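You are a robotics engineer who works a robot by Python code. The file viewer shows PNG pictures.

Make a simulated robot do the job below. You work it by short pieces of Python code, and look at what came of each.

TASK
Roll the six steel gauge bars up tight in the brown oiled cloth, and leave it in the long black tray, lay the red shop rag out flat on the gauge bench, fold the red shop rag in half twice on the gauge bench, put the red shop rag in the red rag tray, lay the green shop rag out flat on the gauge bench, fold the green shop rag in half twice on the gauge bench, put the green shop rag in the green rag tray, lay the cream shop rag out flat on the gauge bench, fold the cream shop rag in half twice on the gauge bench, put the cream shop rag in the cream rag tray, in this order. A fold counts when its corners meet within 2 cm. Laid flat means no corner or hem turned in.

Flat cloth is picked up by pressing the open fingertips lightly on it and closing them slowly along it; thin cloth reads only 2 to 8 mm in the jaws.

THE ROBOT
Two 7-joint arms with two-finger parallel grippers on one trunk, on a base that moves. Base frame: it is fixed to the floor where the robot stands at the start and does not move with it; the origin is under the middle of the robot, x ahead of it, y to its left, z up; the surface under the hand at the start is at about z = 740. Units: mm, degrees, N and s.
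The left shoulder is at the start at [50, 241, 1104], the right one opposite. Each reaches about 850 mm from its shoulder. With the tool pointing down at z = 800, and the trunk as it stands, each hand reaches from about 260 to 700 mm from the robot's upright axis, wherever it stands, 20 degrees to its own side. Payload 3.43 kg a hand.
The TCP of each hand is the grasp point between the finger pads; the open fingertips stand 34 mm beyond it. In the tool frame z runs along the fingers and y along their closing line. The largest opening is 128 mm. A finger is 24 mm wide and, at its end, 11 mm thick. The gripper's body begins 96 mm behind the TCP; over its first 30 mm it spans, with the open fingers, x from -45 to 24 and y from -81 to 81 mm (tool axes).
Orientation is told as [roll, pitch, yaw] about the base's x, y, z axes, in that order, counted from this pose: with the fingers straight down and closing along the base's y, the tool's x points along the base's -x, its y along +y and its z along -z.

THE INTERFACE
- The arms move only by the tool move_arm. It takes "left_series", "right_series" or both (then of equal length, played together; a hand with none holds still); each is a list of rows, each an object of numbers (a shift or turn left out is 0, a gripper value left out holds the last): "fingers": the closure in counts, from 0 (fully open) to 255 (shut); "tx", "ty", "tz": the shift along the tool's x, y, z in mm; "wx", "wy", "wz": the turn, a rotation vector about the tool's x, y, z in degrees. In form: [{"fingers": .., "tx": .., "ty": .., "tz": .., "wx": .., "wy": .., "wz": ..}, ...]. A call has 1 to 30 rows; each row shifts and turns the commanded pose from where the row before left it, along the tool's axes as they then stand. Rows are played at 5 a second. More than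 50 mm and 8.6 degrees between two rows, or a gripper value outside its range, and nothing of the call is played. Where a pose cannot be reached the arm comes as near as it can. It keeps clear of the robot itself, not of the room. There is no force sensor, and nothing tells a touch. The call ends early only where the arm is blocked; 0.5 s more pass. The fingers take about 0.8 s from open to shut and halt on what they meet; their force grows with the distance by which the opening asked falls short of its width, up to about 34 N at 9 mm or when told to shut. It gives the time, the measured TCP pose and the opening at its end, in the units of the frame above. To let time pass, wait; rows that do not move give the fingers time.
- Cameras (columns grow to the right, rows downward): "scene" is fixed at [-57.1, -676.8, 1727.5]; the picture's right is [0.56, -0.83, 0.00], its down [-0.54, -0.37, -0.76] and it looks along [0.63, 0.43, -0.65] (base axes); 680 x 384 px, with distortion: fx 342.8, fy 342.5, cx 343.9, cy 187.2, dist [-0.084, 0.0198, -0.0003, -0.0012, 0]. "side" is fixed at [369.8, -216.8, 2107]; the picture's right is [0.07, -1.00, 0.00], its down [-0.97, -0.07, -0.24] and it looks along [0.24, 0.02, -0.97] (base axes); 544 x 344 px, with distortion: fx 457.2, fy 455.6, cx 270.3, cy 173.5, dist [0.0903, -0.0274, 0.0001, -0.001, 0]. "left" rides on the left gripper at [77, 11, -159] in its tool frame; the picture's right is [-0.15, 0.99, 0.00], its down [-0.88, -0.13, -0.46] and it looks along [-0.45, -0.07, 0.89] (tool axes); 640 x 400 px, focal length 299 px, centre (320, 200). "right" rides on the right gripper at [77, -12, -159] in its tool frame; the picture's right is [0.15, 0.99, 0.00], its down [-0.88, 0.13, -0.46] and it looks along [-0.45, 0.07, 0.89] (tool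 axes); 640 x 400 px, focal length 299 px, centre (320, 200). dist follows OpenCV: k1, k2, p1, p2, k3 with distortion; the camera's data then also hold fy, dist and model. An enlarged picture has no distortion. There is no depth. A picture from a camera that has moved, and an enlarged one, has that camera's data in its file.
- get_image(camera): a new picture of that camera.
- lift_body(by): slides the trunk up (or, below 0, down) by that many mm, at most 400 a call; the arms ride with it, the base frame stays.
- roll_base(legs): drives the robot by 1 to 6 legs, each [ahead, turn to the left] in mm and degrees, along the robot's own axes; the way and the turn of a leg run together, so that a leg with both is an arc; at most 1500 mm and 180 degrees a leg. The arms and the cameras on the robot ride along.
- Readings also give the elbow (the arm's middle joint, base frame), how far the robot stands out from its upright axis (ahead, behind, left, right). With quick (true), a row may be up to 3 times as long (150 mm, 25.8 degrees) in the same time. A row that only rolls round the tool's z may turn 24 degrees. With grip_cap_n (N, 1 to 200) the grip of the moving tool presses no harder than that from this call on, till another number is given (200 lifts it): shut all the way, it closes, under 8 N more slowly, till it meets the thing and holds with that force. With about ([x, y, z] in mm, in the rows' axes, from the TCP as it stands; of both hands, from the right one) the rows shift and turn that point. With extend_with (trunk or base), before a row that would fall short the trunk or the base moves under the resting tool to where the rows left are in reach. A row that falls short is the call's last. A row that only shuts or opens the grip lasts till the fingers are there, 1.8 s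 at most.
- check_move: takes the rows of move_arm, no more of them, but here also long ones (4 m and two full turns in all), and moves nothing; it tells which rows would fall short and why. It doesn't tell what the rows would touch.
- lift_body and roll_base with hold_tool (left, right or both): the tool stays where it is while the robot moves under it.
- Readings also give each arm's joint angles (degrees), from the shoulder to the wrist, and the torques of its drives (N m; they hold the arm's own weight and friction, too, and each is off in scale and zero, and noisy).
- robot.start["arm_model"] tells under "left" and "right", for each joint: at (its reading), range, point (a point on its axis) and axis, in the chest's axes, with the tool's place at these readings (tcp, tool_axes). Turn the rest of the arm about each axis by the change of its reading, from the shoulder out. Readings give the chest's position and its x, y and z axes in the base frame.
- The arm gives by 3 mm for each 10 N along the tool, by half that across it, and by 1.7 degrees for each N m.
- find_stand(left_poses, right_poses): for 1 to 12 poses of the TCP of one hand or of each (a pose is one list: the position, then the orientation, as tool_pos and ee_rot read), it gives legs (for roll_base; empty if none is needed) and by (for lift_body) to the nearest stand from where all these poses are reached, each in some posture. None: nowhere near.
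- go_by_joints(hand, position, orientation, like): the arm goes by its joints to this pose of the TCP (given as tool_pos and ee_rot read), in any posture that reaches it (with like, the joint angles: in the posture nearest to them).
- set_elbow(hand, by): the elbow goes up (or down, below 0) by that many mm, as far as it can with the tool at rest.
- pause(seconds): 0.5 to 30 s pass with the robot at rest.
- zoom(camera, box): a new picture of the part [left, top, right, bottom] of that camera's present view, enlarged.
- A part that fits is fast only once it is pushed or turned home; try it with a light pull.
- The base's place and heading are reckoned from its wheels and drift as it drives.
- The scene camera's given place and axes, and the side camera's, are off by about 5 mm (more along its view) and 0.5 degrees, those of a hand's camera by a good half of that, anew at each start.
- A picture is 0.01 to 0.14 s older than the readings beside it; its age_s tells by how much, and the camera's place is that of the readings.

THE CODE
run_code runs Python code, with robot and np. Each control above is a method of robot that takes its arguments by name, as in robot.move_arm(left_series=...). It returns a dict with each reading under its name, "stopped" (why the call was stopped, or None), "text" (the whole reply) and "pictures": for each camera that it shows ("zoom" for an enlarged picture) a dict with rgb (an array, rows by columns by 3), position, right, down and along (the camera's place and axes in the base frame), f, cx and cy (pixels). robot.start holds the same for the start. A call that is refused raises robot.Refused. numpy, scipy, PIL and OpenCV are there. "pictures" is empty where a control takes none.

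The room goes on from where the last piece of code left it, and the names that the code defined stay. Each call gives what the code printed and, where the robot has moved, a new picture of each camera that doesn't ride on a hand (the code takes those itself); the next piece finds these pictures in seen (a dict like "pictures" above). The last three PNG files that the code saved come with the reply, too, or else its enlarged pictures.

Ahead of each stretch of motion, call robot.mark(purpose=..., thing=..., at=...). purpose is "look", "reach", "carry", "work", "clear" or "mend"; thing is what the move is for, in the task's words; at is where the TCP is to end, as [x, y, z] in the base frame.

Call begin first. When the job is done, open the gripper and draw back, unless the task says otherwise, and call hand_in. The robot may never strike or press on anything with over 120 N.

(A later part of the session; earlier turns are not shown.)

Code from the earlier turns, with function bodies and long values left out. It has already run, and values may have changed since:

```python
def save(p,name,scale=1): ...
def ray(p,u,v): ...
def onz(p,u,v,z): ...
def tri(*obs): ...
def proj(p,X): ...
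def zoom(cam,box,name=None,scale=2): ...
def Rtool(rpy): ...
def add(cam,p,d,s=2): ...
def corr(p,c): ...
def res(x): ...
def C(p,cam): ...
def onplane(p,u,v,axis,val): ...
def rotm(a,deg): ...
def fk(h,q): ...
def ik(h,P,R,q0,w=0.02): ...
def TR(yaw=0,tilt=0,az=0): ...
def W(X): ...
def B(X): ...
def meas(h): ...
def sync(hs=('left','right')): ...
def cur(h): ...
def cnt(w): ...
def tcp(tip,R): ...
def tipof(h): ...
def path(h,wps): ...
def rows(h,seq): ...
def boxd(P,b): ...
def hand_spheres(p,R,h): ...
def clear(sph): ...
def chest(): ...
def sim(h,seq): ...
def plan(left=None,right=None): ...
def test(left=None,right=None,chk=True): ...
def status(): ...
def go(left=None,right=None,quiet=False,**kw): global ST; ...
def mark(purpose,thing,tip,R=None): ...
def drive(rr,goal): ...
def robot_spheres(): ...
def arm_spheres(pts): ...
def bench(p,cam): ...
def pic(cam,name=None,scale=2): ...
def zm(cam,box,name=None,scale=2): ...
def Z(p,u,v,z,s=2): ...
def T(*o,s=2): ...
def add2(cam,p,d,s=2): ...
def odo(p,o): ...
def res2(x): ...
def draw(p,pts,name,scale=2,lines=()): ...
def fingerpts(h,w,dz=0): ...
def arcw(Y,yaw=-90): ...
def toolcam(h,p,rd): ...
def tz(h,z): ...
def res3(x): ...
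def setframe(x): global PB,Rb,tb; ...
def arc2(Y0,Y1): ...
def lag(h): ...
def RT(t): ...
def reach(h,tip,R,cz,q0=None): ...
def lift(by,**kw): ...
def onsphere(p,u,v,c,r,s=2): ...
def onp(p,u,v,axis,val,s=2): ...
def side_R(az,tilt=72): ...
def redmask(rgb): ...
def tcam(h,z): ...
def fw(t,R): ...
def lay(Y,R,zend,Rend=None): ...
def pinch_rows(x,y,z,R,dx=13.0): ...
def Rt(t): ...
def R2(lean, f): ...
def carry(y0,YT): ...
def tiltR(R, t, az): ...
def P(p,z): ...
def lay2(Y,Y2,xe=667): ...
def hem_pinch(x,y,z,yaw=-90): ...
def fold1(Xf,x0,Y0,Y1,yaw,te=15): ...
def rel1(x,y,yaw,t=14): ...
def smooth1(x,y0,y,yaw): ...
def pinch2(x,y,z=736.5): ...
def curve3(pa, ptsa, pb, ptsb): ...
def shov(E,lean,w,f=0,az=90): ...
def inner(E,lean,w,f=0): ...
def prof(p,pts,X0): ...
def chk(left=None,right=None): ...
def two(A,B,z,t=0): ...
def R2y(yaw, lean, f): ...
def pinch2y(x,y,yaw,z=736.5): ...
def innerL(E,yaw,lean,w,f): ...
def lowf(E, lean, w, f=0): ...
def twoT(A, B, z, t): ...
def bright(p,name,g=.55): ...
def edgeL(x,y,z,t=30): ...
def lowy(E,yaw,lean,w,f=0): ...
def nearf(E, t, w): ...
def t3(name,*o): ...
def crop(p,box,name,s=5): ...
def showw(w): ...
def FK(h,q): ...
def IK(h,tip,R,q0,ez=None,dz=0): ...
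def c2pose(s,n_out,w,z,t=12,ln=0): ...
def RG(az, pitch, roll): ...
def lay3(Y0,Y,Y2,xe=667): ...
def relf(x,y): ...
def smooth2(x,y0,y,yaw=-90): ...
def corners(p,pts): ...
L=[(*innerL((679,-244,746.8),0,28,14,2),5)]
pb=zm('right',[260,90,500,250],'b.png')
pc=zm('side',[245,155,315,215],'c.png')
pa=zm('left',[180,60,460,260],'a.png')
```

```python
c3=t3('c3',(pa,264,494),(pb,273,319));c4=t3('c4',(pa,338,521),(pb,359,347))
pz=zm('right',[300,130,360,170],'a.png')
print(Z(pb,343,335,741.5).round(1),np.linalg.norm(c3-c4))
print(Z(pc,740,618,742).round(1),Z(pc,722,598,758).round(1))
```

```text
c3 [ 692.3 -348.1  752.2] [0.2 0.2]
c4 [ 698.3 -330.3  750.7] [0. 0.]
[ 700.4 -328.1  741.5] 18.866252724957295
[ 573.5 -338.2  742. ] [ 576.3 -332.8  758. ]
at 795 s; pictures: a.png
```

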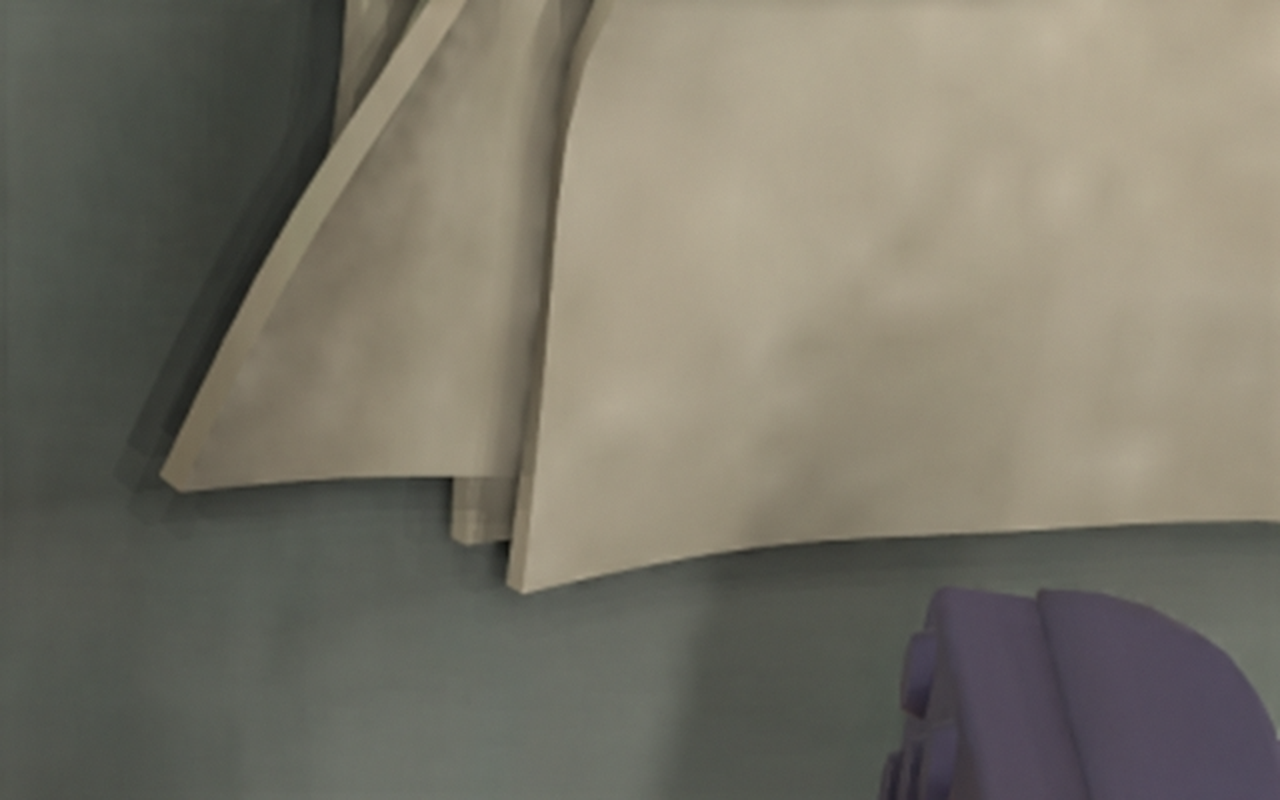

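```python
L=[(*innerL((679,-244,764),0,28,14,2),3),(*innerL((703,-258,766),0,28,14,1),2),(*innerL((713,-268,755),0,28,14,0),2)]
Rr=[(None,None,3),(*lowf((684,-330,772),-32,14,3),2,14),(*lowf((682,-307,763),-33,10,2),2,10)]
test(L,Rr)
mark('mend','cream shop rag',*innerL((713,-268,755),0,28,14,0))
go(L,Rr)
pa=zm('left',[180,60,460,260],'a.png')
pb=zm('right',[200,110,440,270],'b.png')
pc=zm('side',[245,155,315,215],'c.png')
```

```text
sim left ik err 0.0 clearance (42, 'shelf', 26, 4) q end [ 61.  13. -73.  60.  82. -65.  39.] j4 60.0 78.0 |j6| 65.0 |j7| 47.0
 sim right ik err 0.0 clearance (11, 'shelf', 26, 0) q end [  74.   34. -100.   79.  -71.   46. -150.] j4 79.0 84.0 |j6| 49.0 |j7| 150.0
  left 7 rows, max step 16.4 mm 0.5 deg
  right 7 rows, max step 21.5 mm 2.1 deg
  hand-hand gap (23, 6)
   every row is in reach
t 797.1
left tip [ 713.  -271.3  758. ] err [-0.1  2.7 -0.2] 0.5deg w 14.0 elbow [ 489.   51. 1035.] q [ 60.  13. -72.  61.  81. -66.  40.]
right tip [ 682.2 -302.   765.4] err [ 0.3  0.8 -0.3] 0.2deg w 10.1 elbow [ 470. -641. 1103.] q [  74.   34. -100.   79.  -72.   46. -149.]
at 797 s; pictures: scene, side, a.png, b.png, c.png
```

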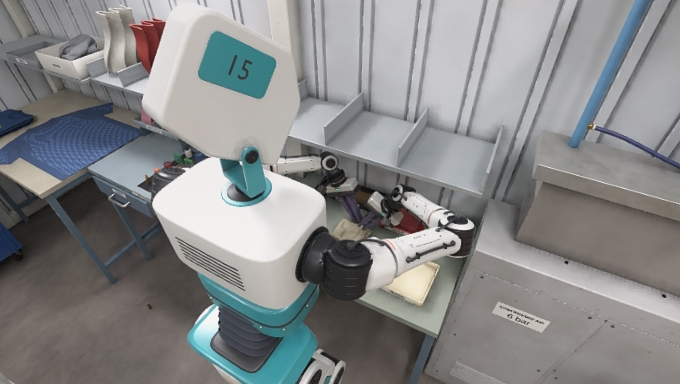

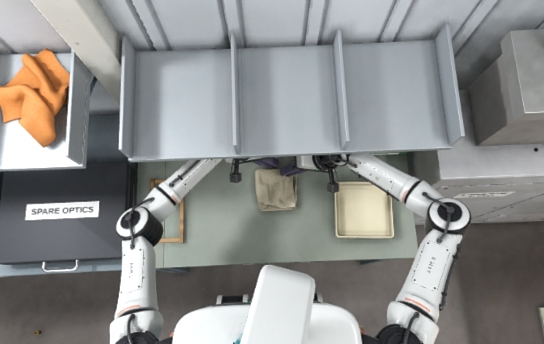

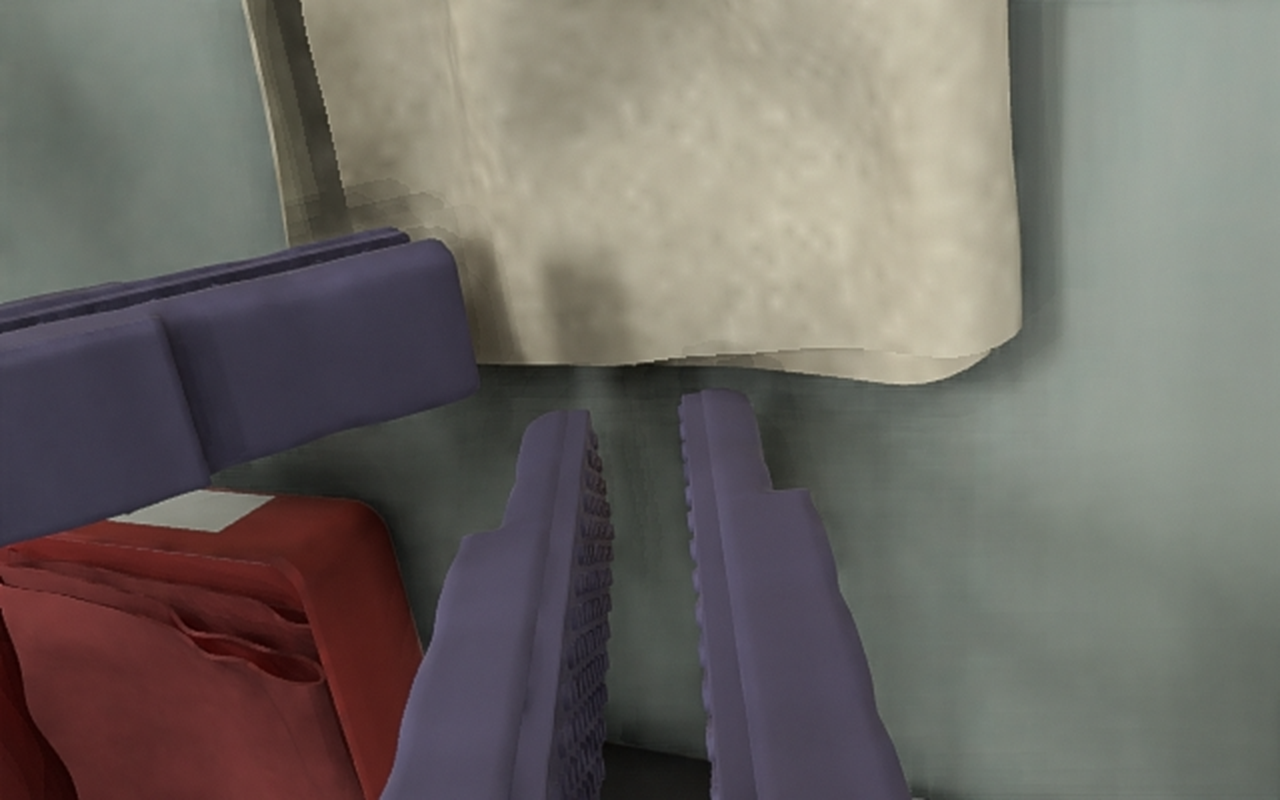

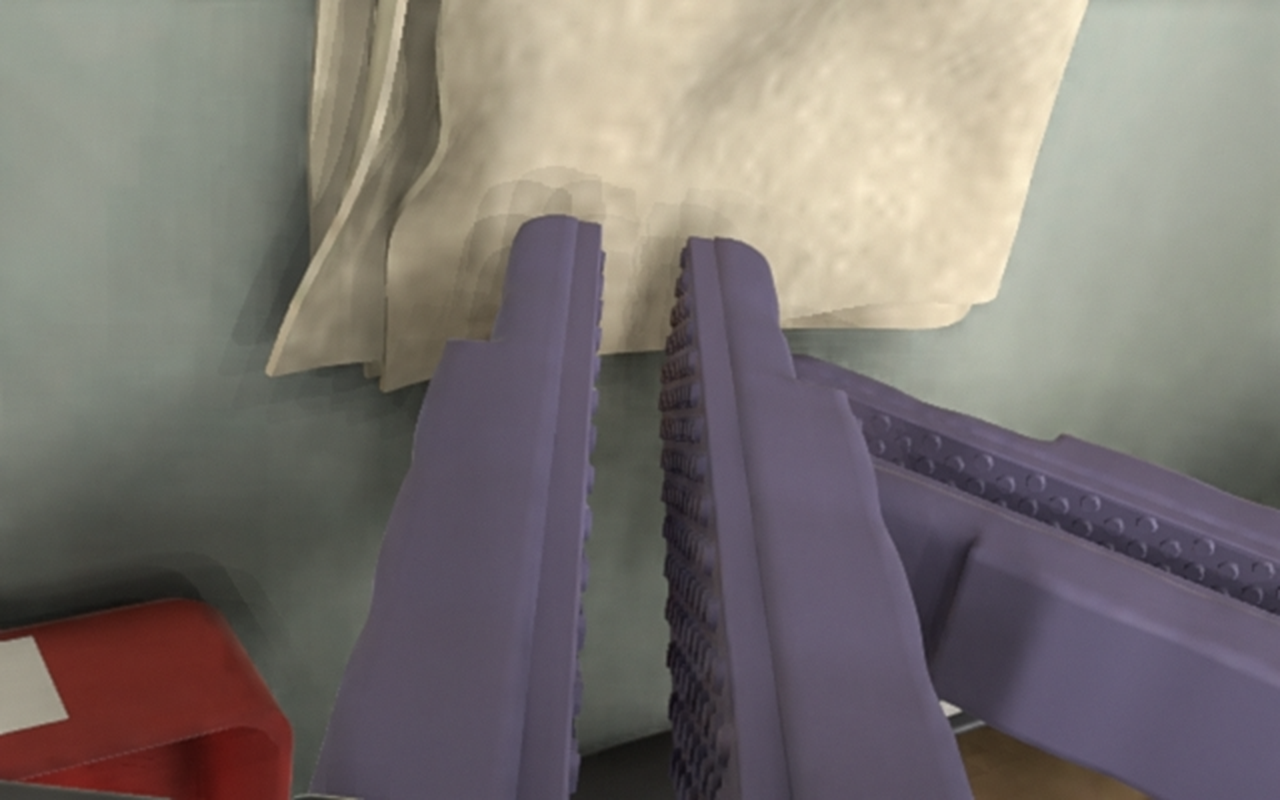

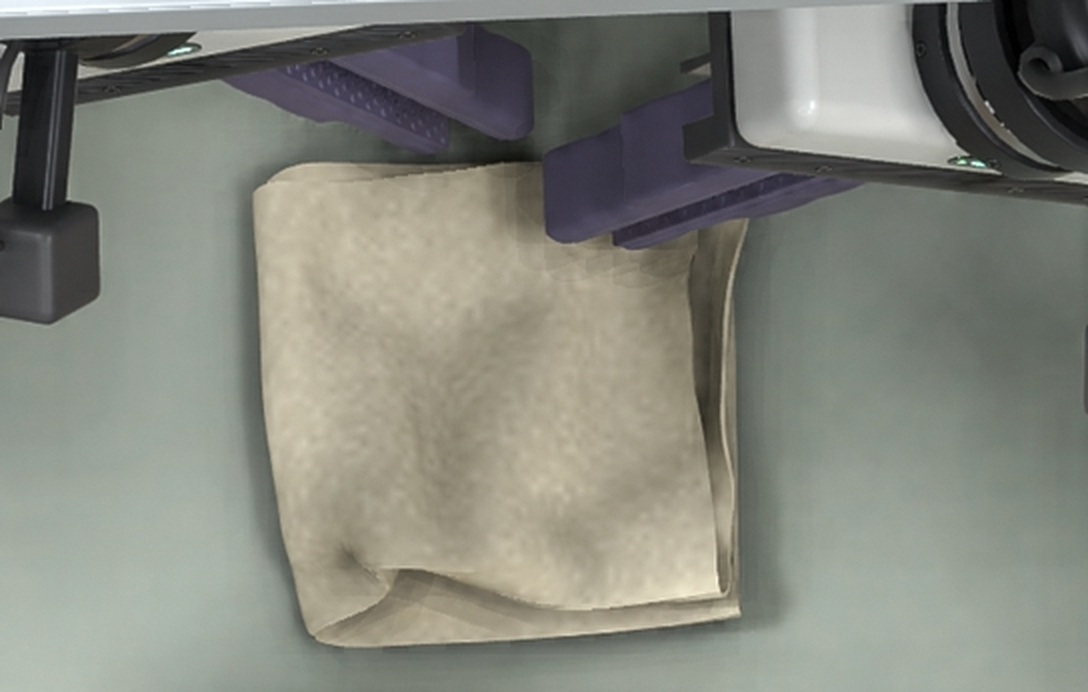

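```python
corners(pb,dict(c3=(268,376,751),c4=(382,392,750),c1=(365,377,741.5)))
Rr=[(*lowf((682,-307,752.5),-33,10,2),3),(*lowf((674,-308,752.5),-33,10,2),3)]
go(None,Rr)
pa=zm('left',[180,60,460,260],'a.png')
pb=zm('right',[200,110,440,270],'b.png')
pc=zm('side',[245,155,315,215],'c.png')
```

```text
c3 [ 694.6 -347.2  751. ] c4 [ 699.8 -330.2  750. ] c1 [ 701.9 -328.9  741.5] 
t 798.6
left tip [ 712.9 -271.1  758. ] err [-0.1  2.8 -0.2] 0.6deg w 14.0 elbow [ 489.   51. 1037.] q [ 60.  13. -72.  61.  81. -66.  40.]
right tip [ 673.4 -303.1  754.9] err [-0.5  0.7 -0.3] 0.2deg w 10.1 elbow [ 468. -646. 1099.] q [  72.   35. -100.   80.  -73.   45. -149.]
at 799 s; pictures: scene, side, a.png, b.png, c.png
```

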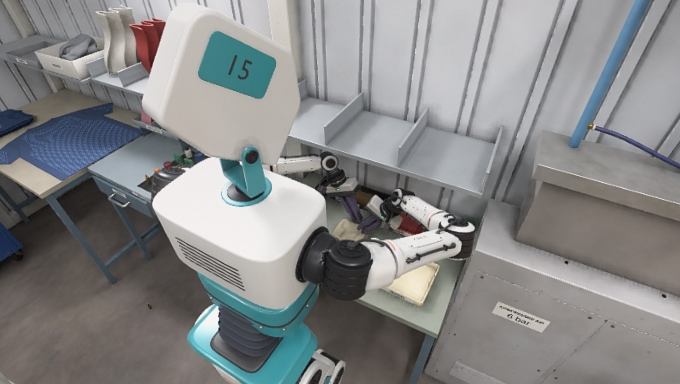

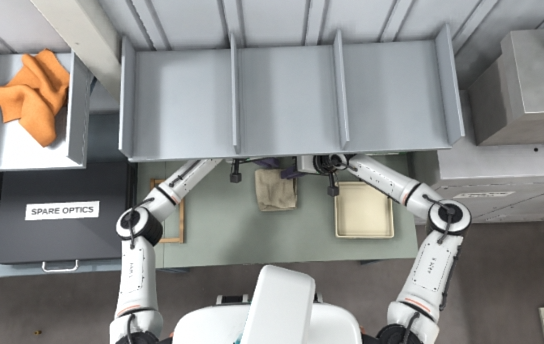

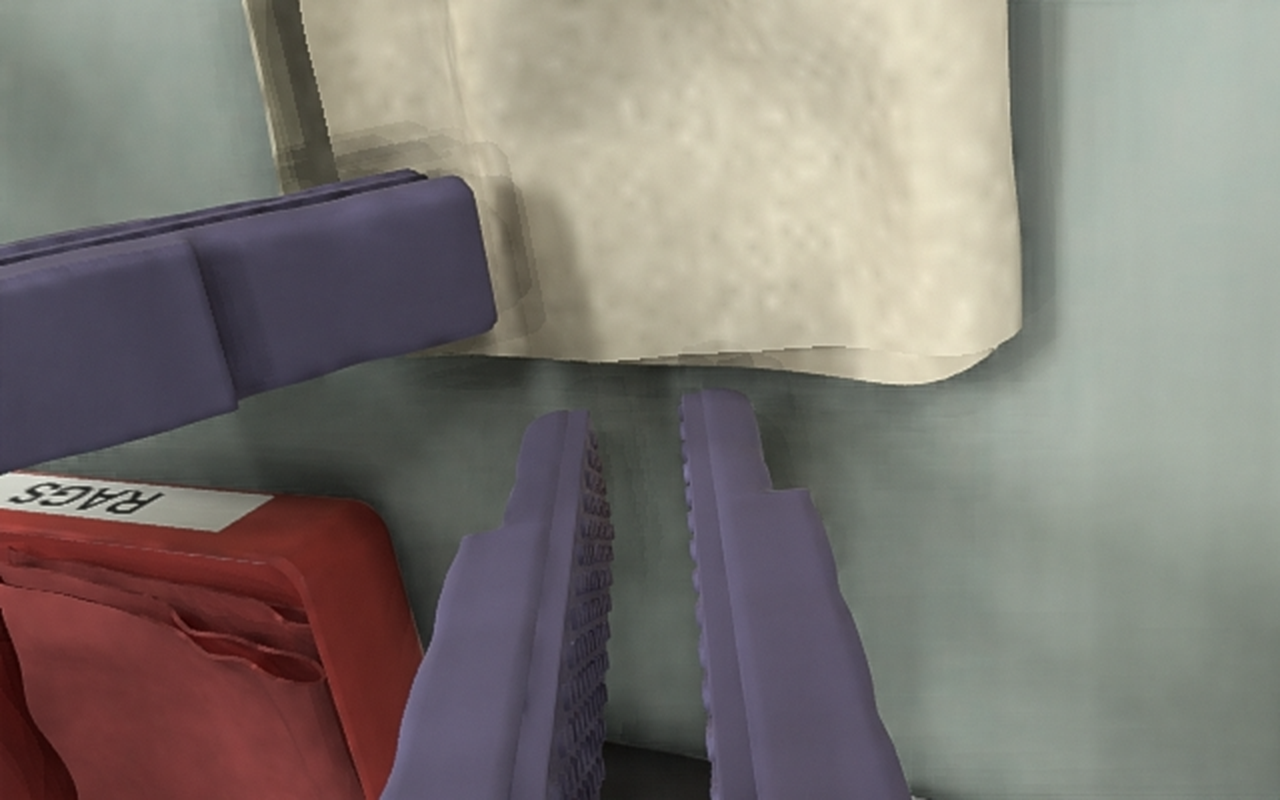

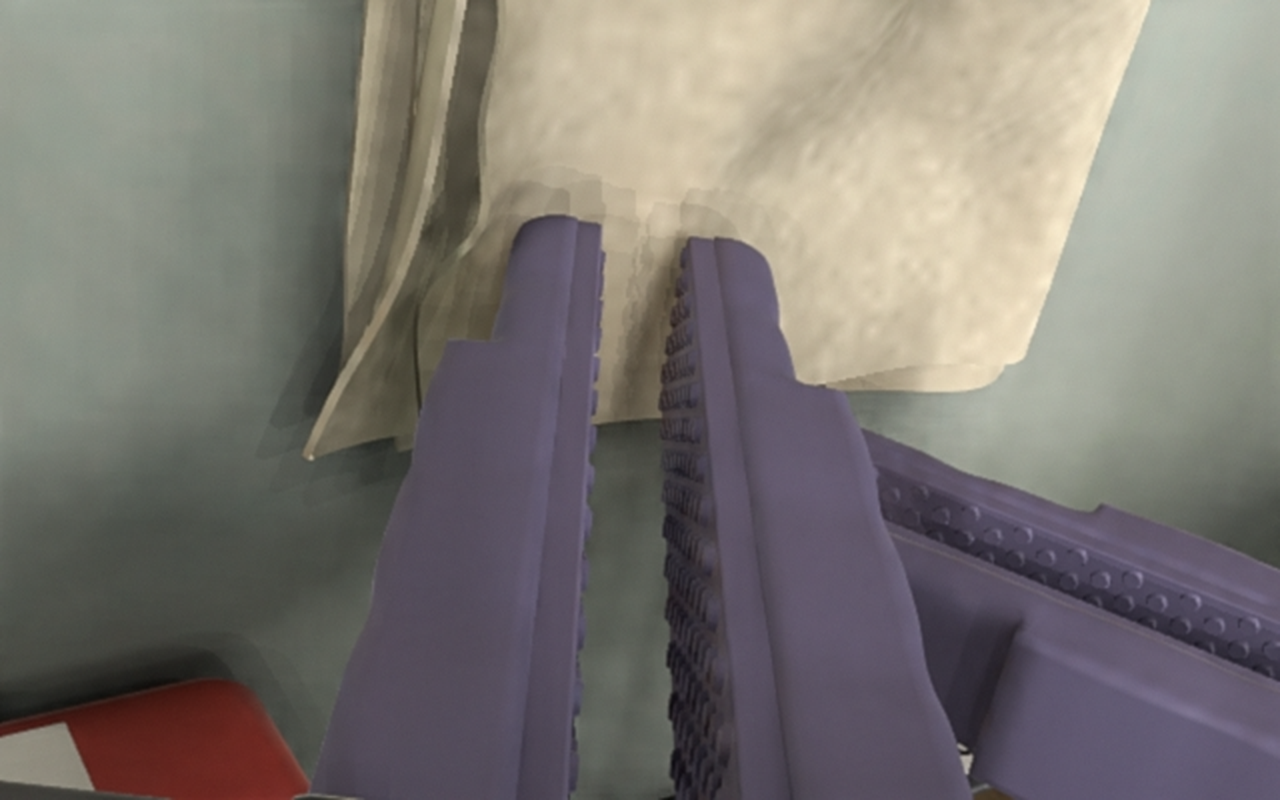

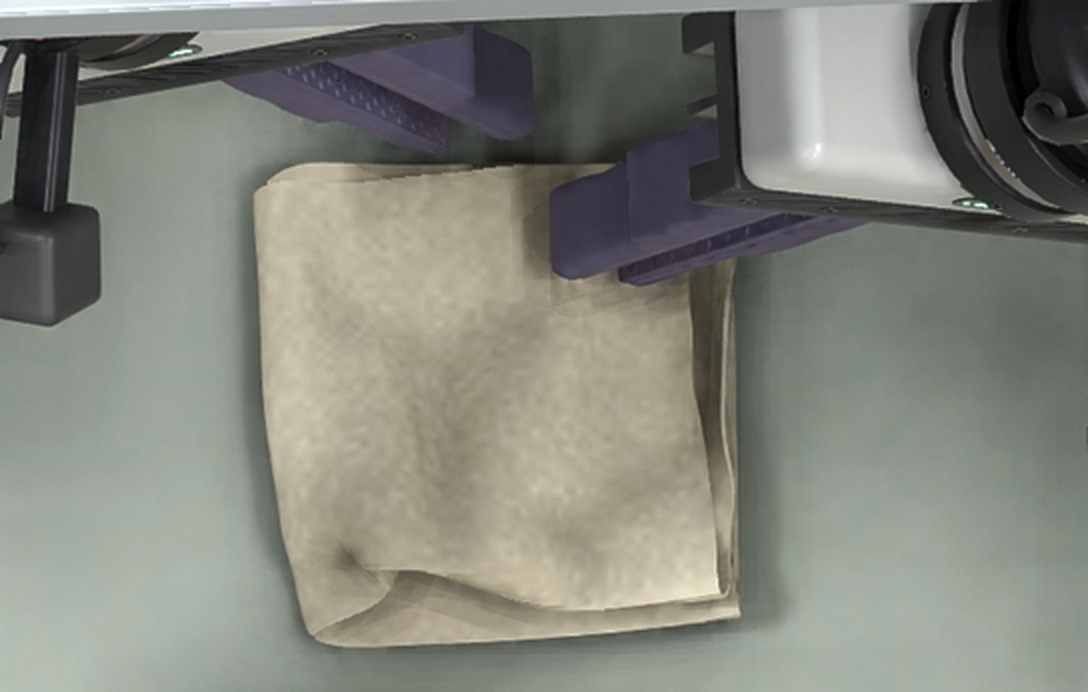

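```python
def match(p,uv,q,poly):
    best=None
    P=np.array(poly,float)
    for i in range(len(P)-1):
        for t in np.linspace(0,1,40):
            w=P[i]*(1-t)+P[i+1]*t;x,e=T((p,*uv),(q,*w))
            if best is None or e.sum()<best[0]: best=(e.sum(),x)
    return best[1].round(1),round(best[0],1)
side3=[(735,265),(729,300),(724,350),(722,400),(728,450),(732,490),(730,540),(727,590)]
for uv in [(463,0),(447,110),(430,190),(402,270)]: print('L3',match(pb,uv,pa,[(242,0),(255,70),(268,130),(283,190)]),match(pb,uv,pc,side3))
for uv in [(363,0),(355,100),(347,200),(343,300),(342,360)]: print('L1',Z(pb,*uv,741.5).round(1))
pz=zm('right',[250,100,330,210],'a.png')
```

```text
L3 (array([ 632.9, -335.2,  754.9]), np.float64(0.0)) (array([ 632.6, -335.8,  756.2]), np.float64(0.0))
L3 (array([ 645.4, -336.1,  755.5]), np.float64(0.0)) (array([ 644.8, -337. ,  757.2]), np.float64(0.1))
L3 (array([ 655.2, -337.1,  755.3]), np.float64(0.1)) (array([ 654.2, -338.4,  757.7]), np.float64(0.0))
L3 (array([ 664.2, -339.2,  754.2]), np.float64(2.9)) (array([ 664.6, -340.5,  756.7]), np.float64(0.0))
L1 [ 636.6 -341.1  741.5]
L1 [ 648.7 -341.2  741.5]
L1 [ 661.6 -341.3  741.5]
L1 [ 675.4 -340.8  741.5]
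L1 [ 684.2 -340.3  741.5]
at 799 s; pictures: a.png
```

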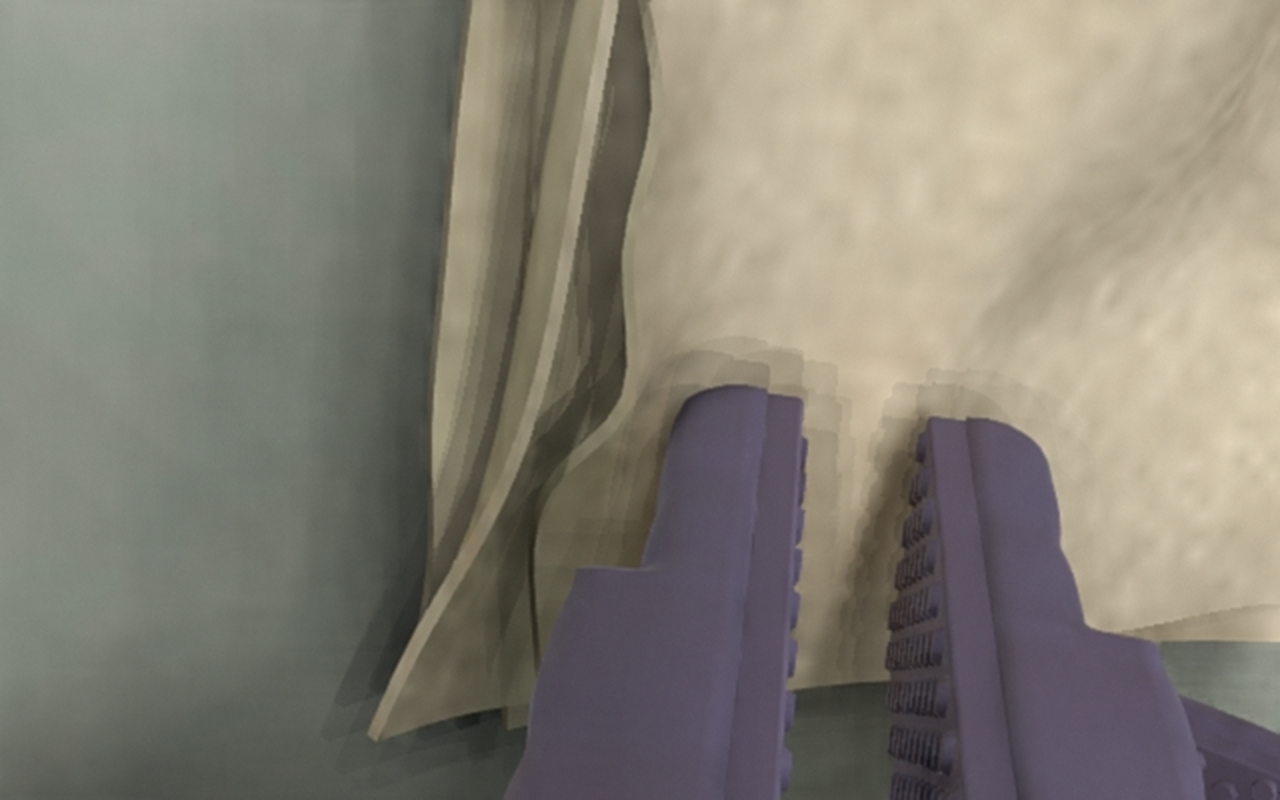

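```python
for uv in [(545,30),(535,200),(522,330),(500,420),(505,727)]: print(uv,Z(pz,*uv,743).round(1))
for uv in [(468,10),(450,200),(435,400),(425,590)]: print('L1',uv,Z(pz,*uv,741.5).round(1))
p2=zm('right',[255,95,300,160],'a.png');bright(p2,'a.png',1.5)
p3=zm('side',[283,170,300,205],'b.png');bright(p3,'b.png',1.3)
p4=zm('scene',[330,205,385,245],'c.png')
```

```text
(545, 30) [ 632.6 -334.2  743. ]
(535, 200) [ 646.8 -333.7  743. ]
(522, 330) [ 658.3 -333.8  743. ]
(500, 420) [ 666.6 -335.1  743. ]
(505, 727) [ 698.6 -331.6  743. ]
L1 (468, 10) [ 631.6 -340.4  741.5]
L1 (450, 200) [ 647.2 -340.7  741.5]
L1 (435, 400) [ 665.  -340.7  741.5]
L1 (425, 590) [ 683.6 -340.3  741.5]
at 799 s; pictures: a.png, b.png, c.png
```

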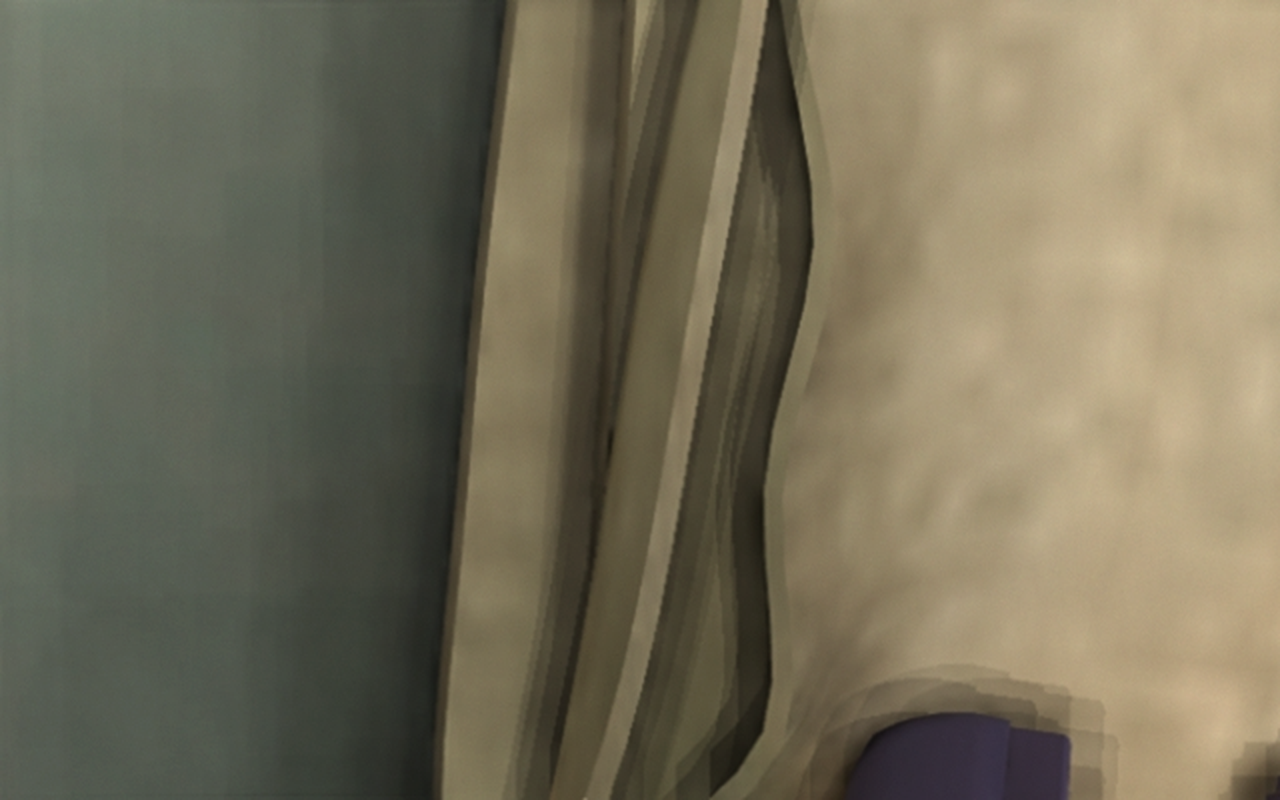

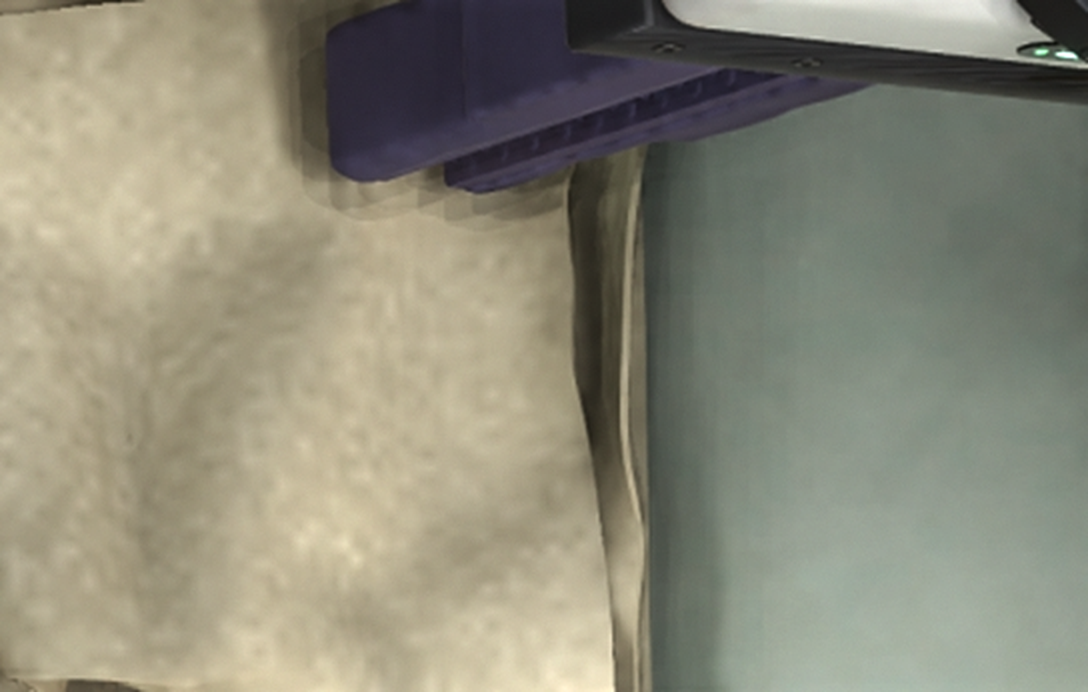

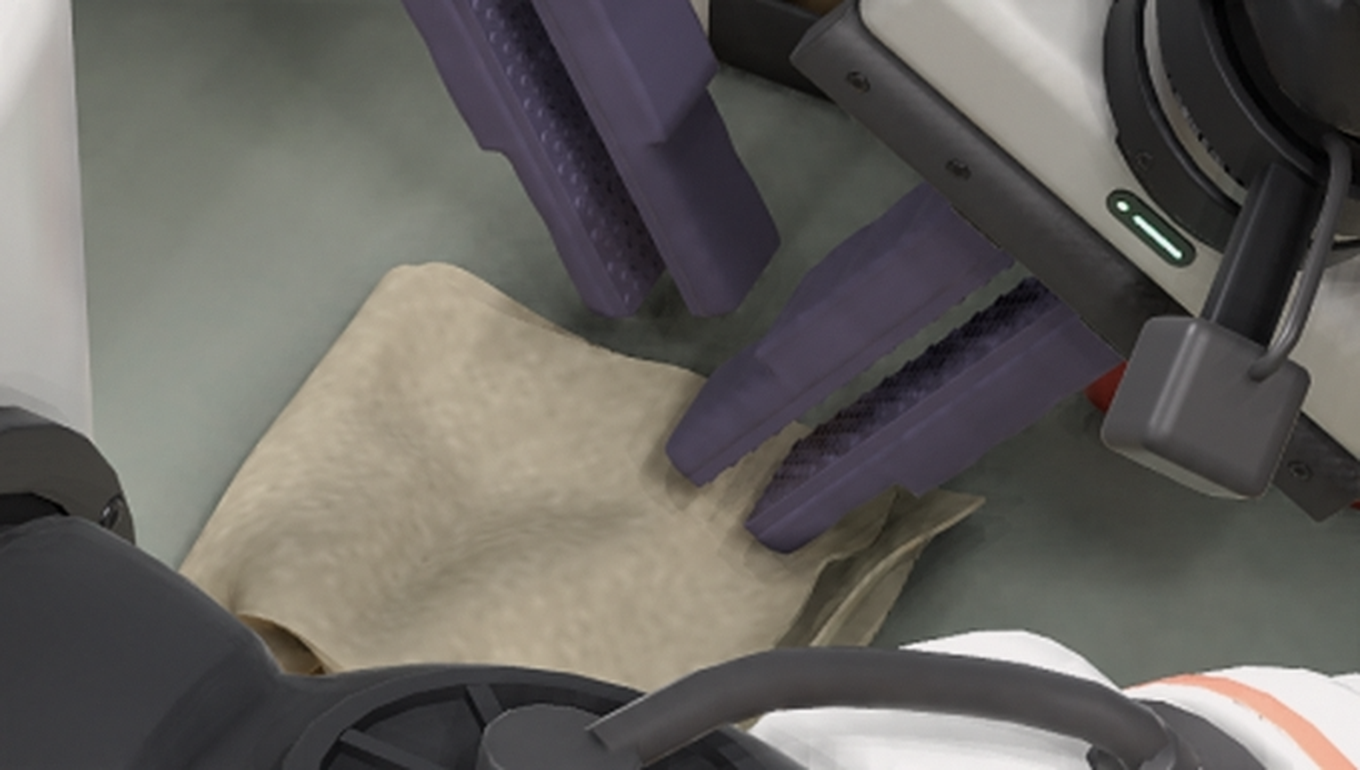

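```python
L=[(*innerL((708,-270,767),0,28,14,1),2),(*innerL((680,-274,766),0,28,14,2),2),(*innerL((677,-275,747.3),0,28,14,2),3),(*innerL((677,-253,747.3),0,28,14,2),7)]
Rr=[(*lowf((674,-310,768),-33,10,2),2),(*lowf((660,-362,770),-35,34,2),3,34),(*lowf((660,-366,762),-35,34,2),2),(None,None,7)]
test(L,Rr)
mark('mend','cream shop rag',*innerL((677,-253,747.3),0,28,14,2))
go(L,Rr)
pa=zm('left',[180,60,460,260],'a.png')
pb=zm('right',[230,100,470,260],'b.png')
pc=zm('side',[245,155,315,215],'c.png')
```

```text
sim left ik err 0.0 clearance (41, 'shelf', 25, 1) q end [ 57.  21. -74.  76.  77. -62.  47.] j4 63.0 76.0 |j6| 66.0 |j7| 49.0
 sim right ik err 0.0 clearance (35, 'shelf', 26, 1) q end [  72.   44.  -98.   85.  -69.   47. -155.] j4 81.0 86.0 |j6| 47.0 |j7| 155.0
  left 14 rows, max step 15.0 mm 0.5 deg
  right 14 rows, max step 20.9 mm 0.7 deg
  hand-hand gap (23, 0)
   every row is in reach
t 801.7
left tip [ 677.2 -260.8  751.6] err [ 0.3 -1.6  1. ] 0.2deg w 13.3 elbow [ 473.   92. 1027.] q [ 57.  21. -75.  76.  77. -62.  47.]
right tip [ 660.5 -353.4  773.9] err [ 0.8 -1.2  2.3] 0.4deg w 34.0 elbow [ 438. -684. 1110.] q [  73.   44. -100.   86.  -68.   46. -154.]
at 802 s; pictures: scene, side, a.png, b.png, c.png
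```

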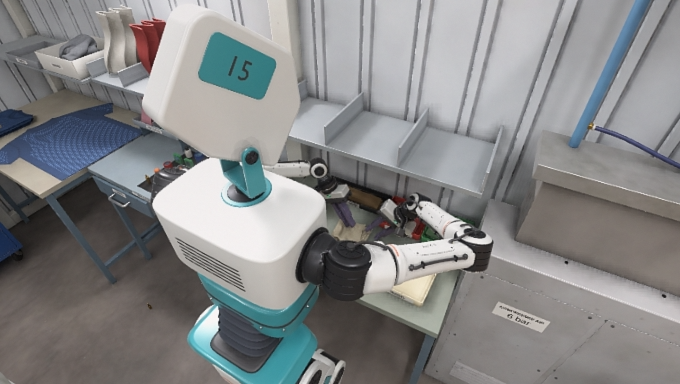

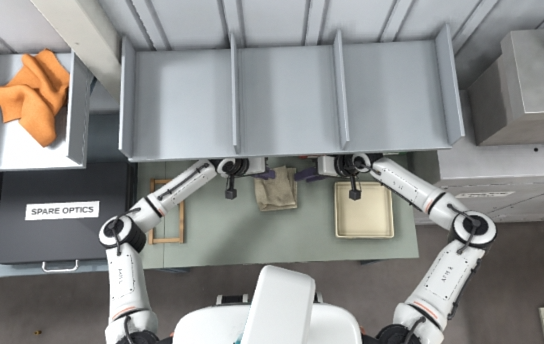

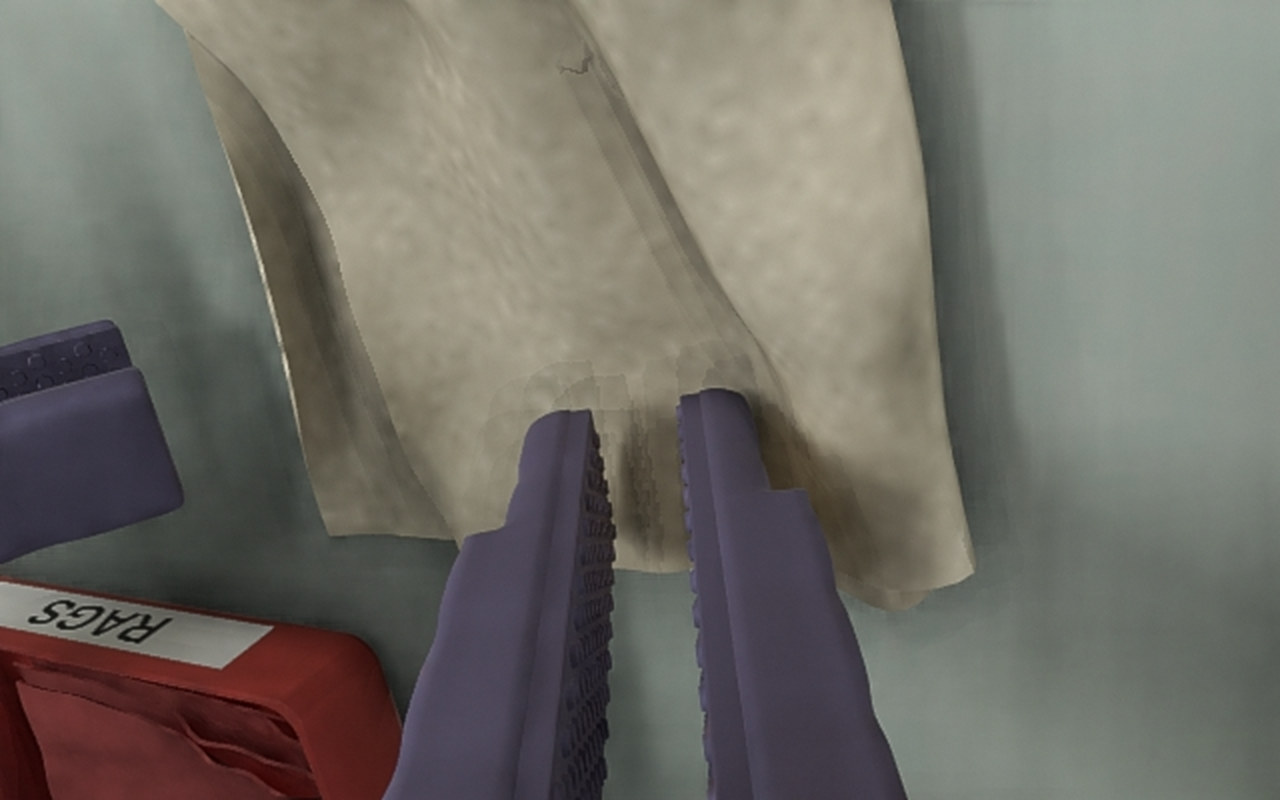

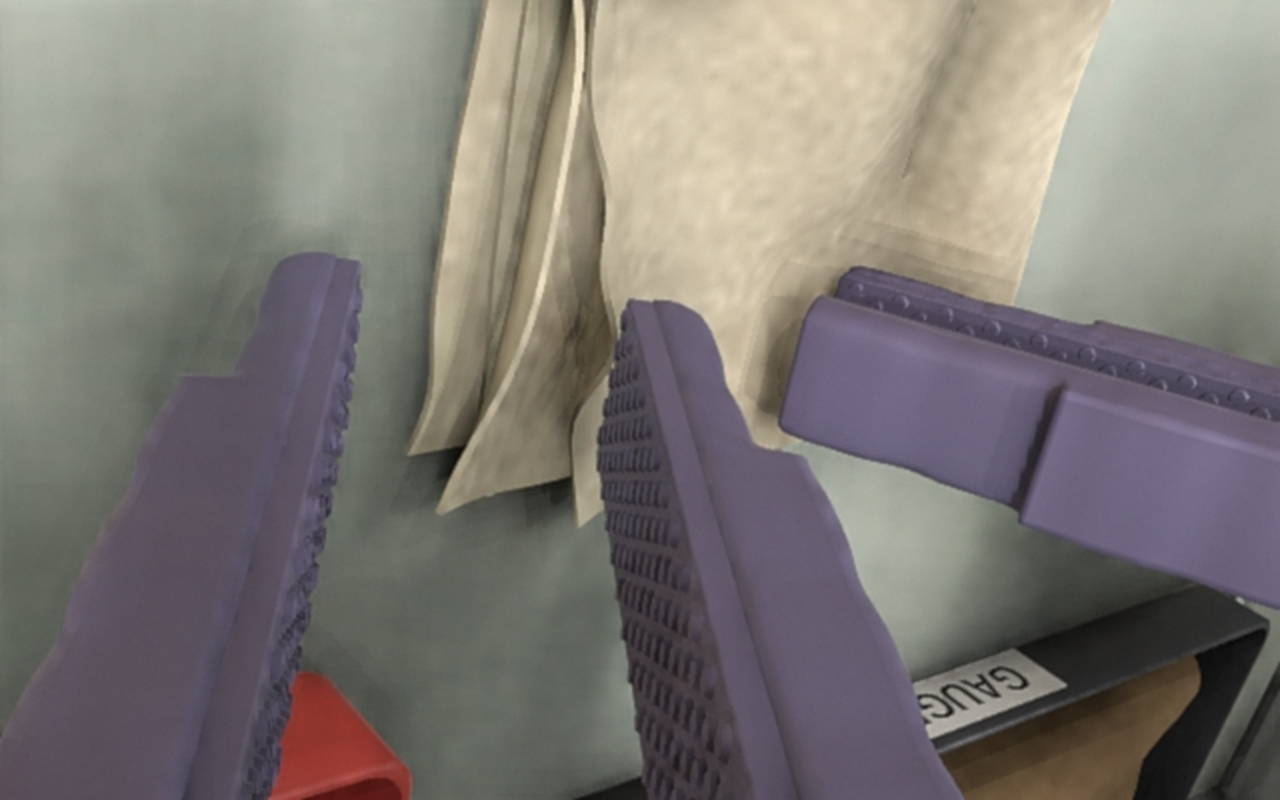

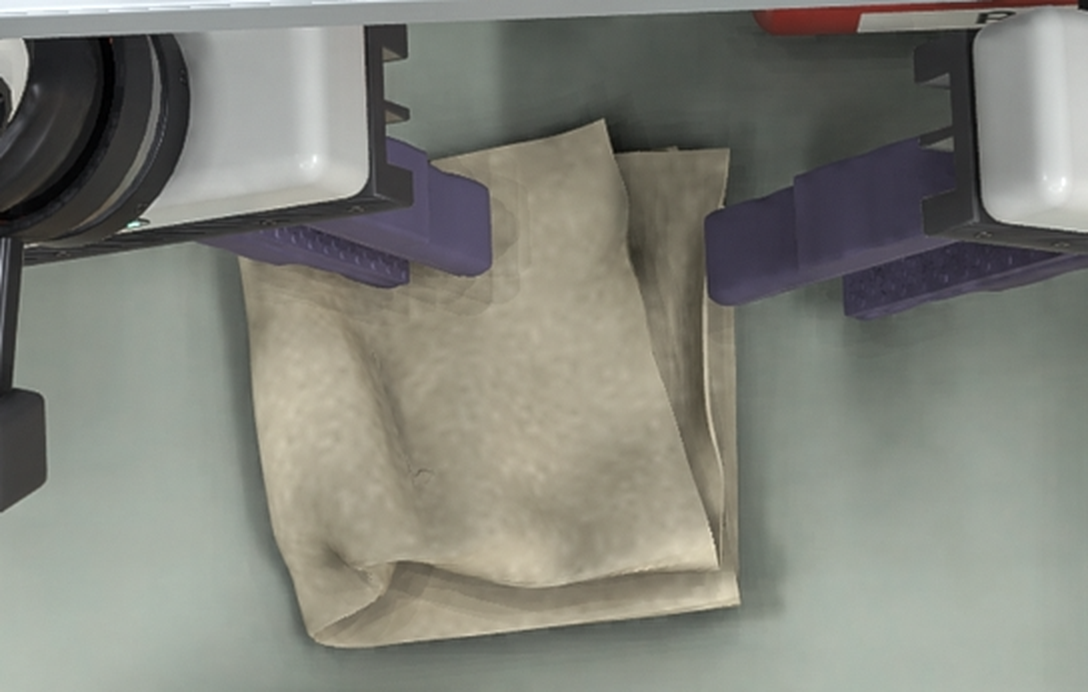

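```python
c3=t3('c3',(pb,439,514),(pc,730,149));c4=t3('c4',(pb,577,526),(pc,604,119));t3('c3',(pa,329,535),(pb,439,514))
print('c1',Z(pb,409,455,742.5).round(1),'c2',Z(pc,677,147,744).round(1))
p2=zm('right',[300,90,350,200],'a.png');bright(p2,'a.png',1.2)
```

```text
c3 [ 698.2 -340.9  754.2] [0.9 0.9]
c4 [ 708.6 -307.5  751.2] [0.9 0.9]
c3 [ 699.  -338.7  751.7] [0. 0.]
c1 [ 692.6 -339.9  742.5] c2 [ 702.9 -327.6  744. ]
at 802 s; pictures: a.png
```

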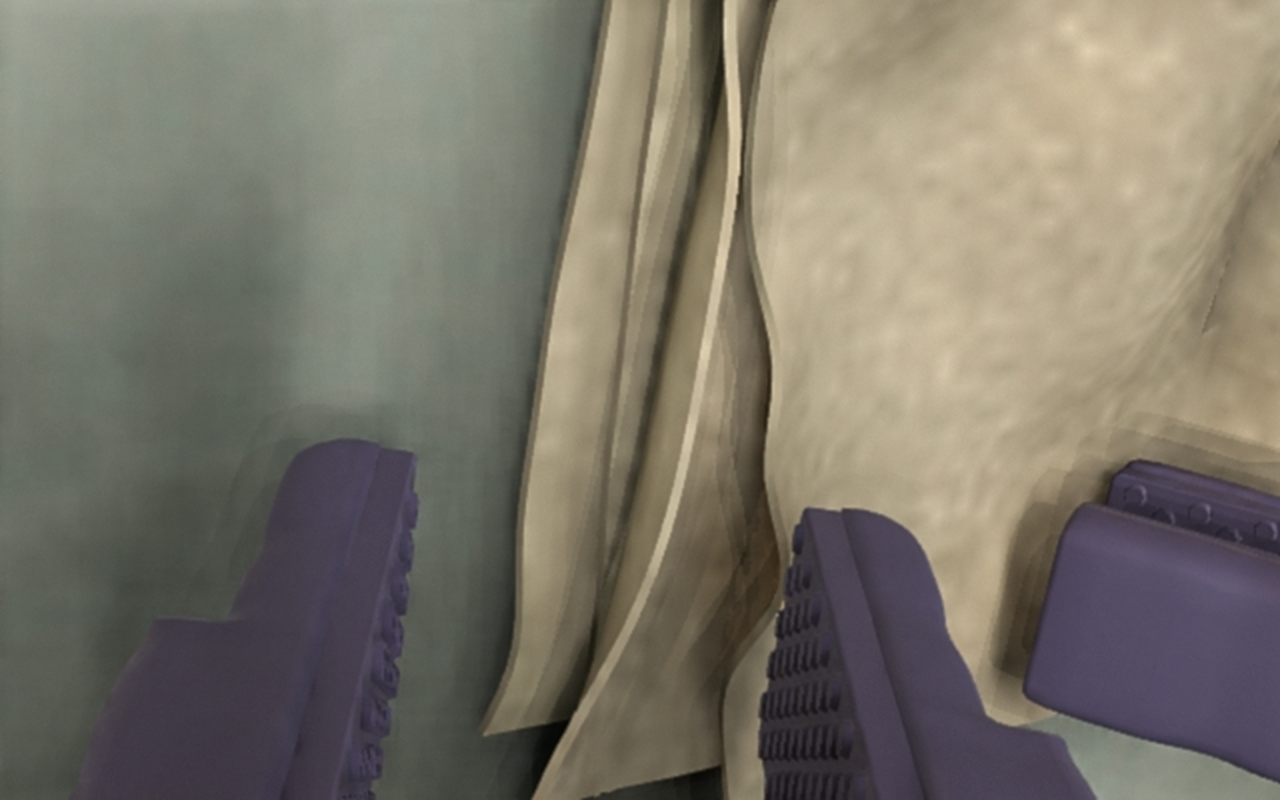

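```python
for uv in [(668,10),(650,120),(637,240),(620,380),(608,520)]: print('L2',Z(p2,*uv,744).round(1))
for uv in [(720,60),(695,200),(662,370),(627,550)]: print('L3 root',Z(p2,*uv,746).round(1))
side3=[(727,160),(720,200),(704,310),(703,370),(712,430),(722,480),(721,560)]
for uv in [(730,30),(733,150),(712,320),(680,480)]: print('L3',match(p2,uv,pc,side3))
```

```text
L2 [ 612.5 -332.6  744. ]
L2 [ 623.1 -332.5  744. ]
L2 [ 635.3 -331.6  744. ]
L2 [ 650.4 -330.7  744. ]
L2 [ 666.6 -329.   744. ]
L3 root [ 616.6 -326.7  746. ]
L3 root [ 630.5 -326.6  746. ]
L3 root [ 648.7 -326.9  746. ]
L3 root [ 669.5 -327.2  746. ]
L3 (array([ 611.8, -334. ,  755.7]), np.float64(0.0))
L3 (array([ 622.4, -332.4,  757.4]), np.float64(0.0))
L3 (array([ 639.2, -331. ,  757.4]), np.float64(0.1))
L3 (array([ 655.6, -332.2,  758.7]), np.float64(0.3))
at 802 s; pictures: none, as the robot has not moved
```

```python
Rr=[(*lowf((645,-346,750.5),-35,34,1),3),(*lowf((645,-316,749.7),-35,34,1),6),(*lowf((645,-316,743.8),-35,34,1),3)]
test(None,Rr)
mark('mend','cream shop rag',*lowf((645,-316,743.8),-35,34,1))
go(None,Rr)
pa=zm('left',[180,60,460,260],'a.png')
pb=zm('right',[200,110,440,270],'b.png')
pc=zm('side',[245,155,315,215],'c.png')
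```

```text
sim right ik err 0.0 clearance (46, 'crm', 12, 11) q end [  72.   38. -102.   86.  -72.   42. -148.] j4 86.0 87.0 |j6| 45.0 |j7| 154.0
  right 12 rows, max step 11.2 mm 0.3 deg
  hand-hand gap (42, 9)
   every row is in reach
t 804.5
left tip [ 677.6 -258.8  752.9] err [0.7 0.4 2.3] 0.2deg w 13.4 elbow [ 473.   92. 1027.] q [ 57.  21. -75.  76.  77. -62.  47.]
right tip [ 645.6 -301.6  758.1] err [0.8 0.6 4.7] 0.4deg w 33.7 elbow [ 458. -661. 1100.] q [  72.   38. -101.   87.  -73.   42. -146.]
at 805 s; pictures: scene, side, a.png, b.png, c.png
```

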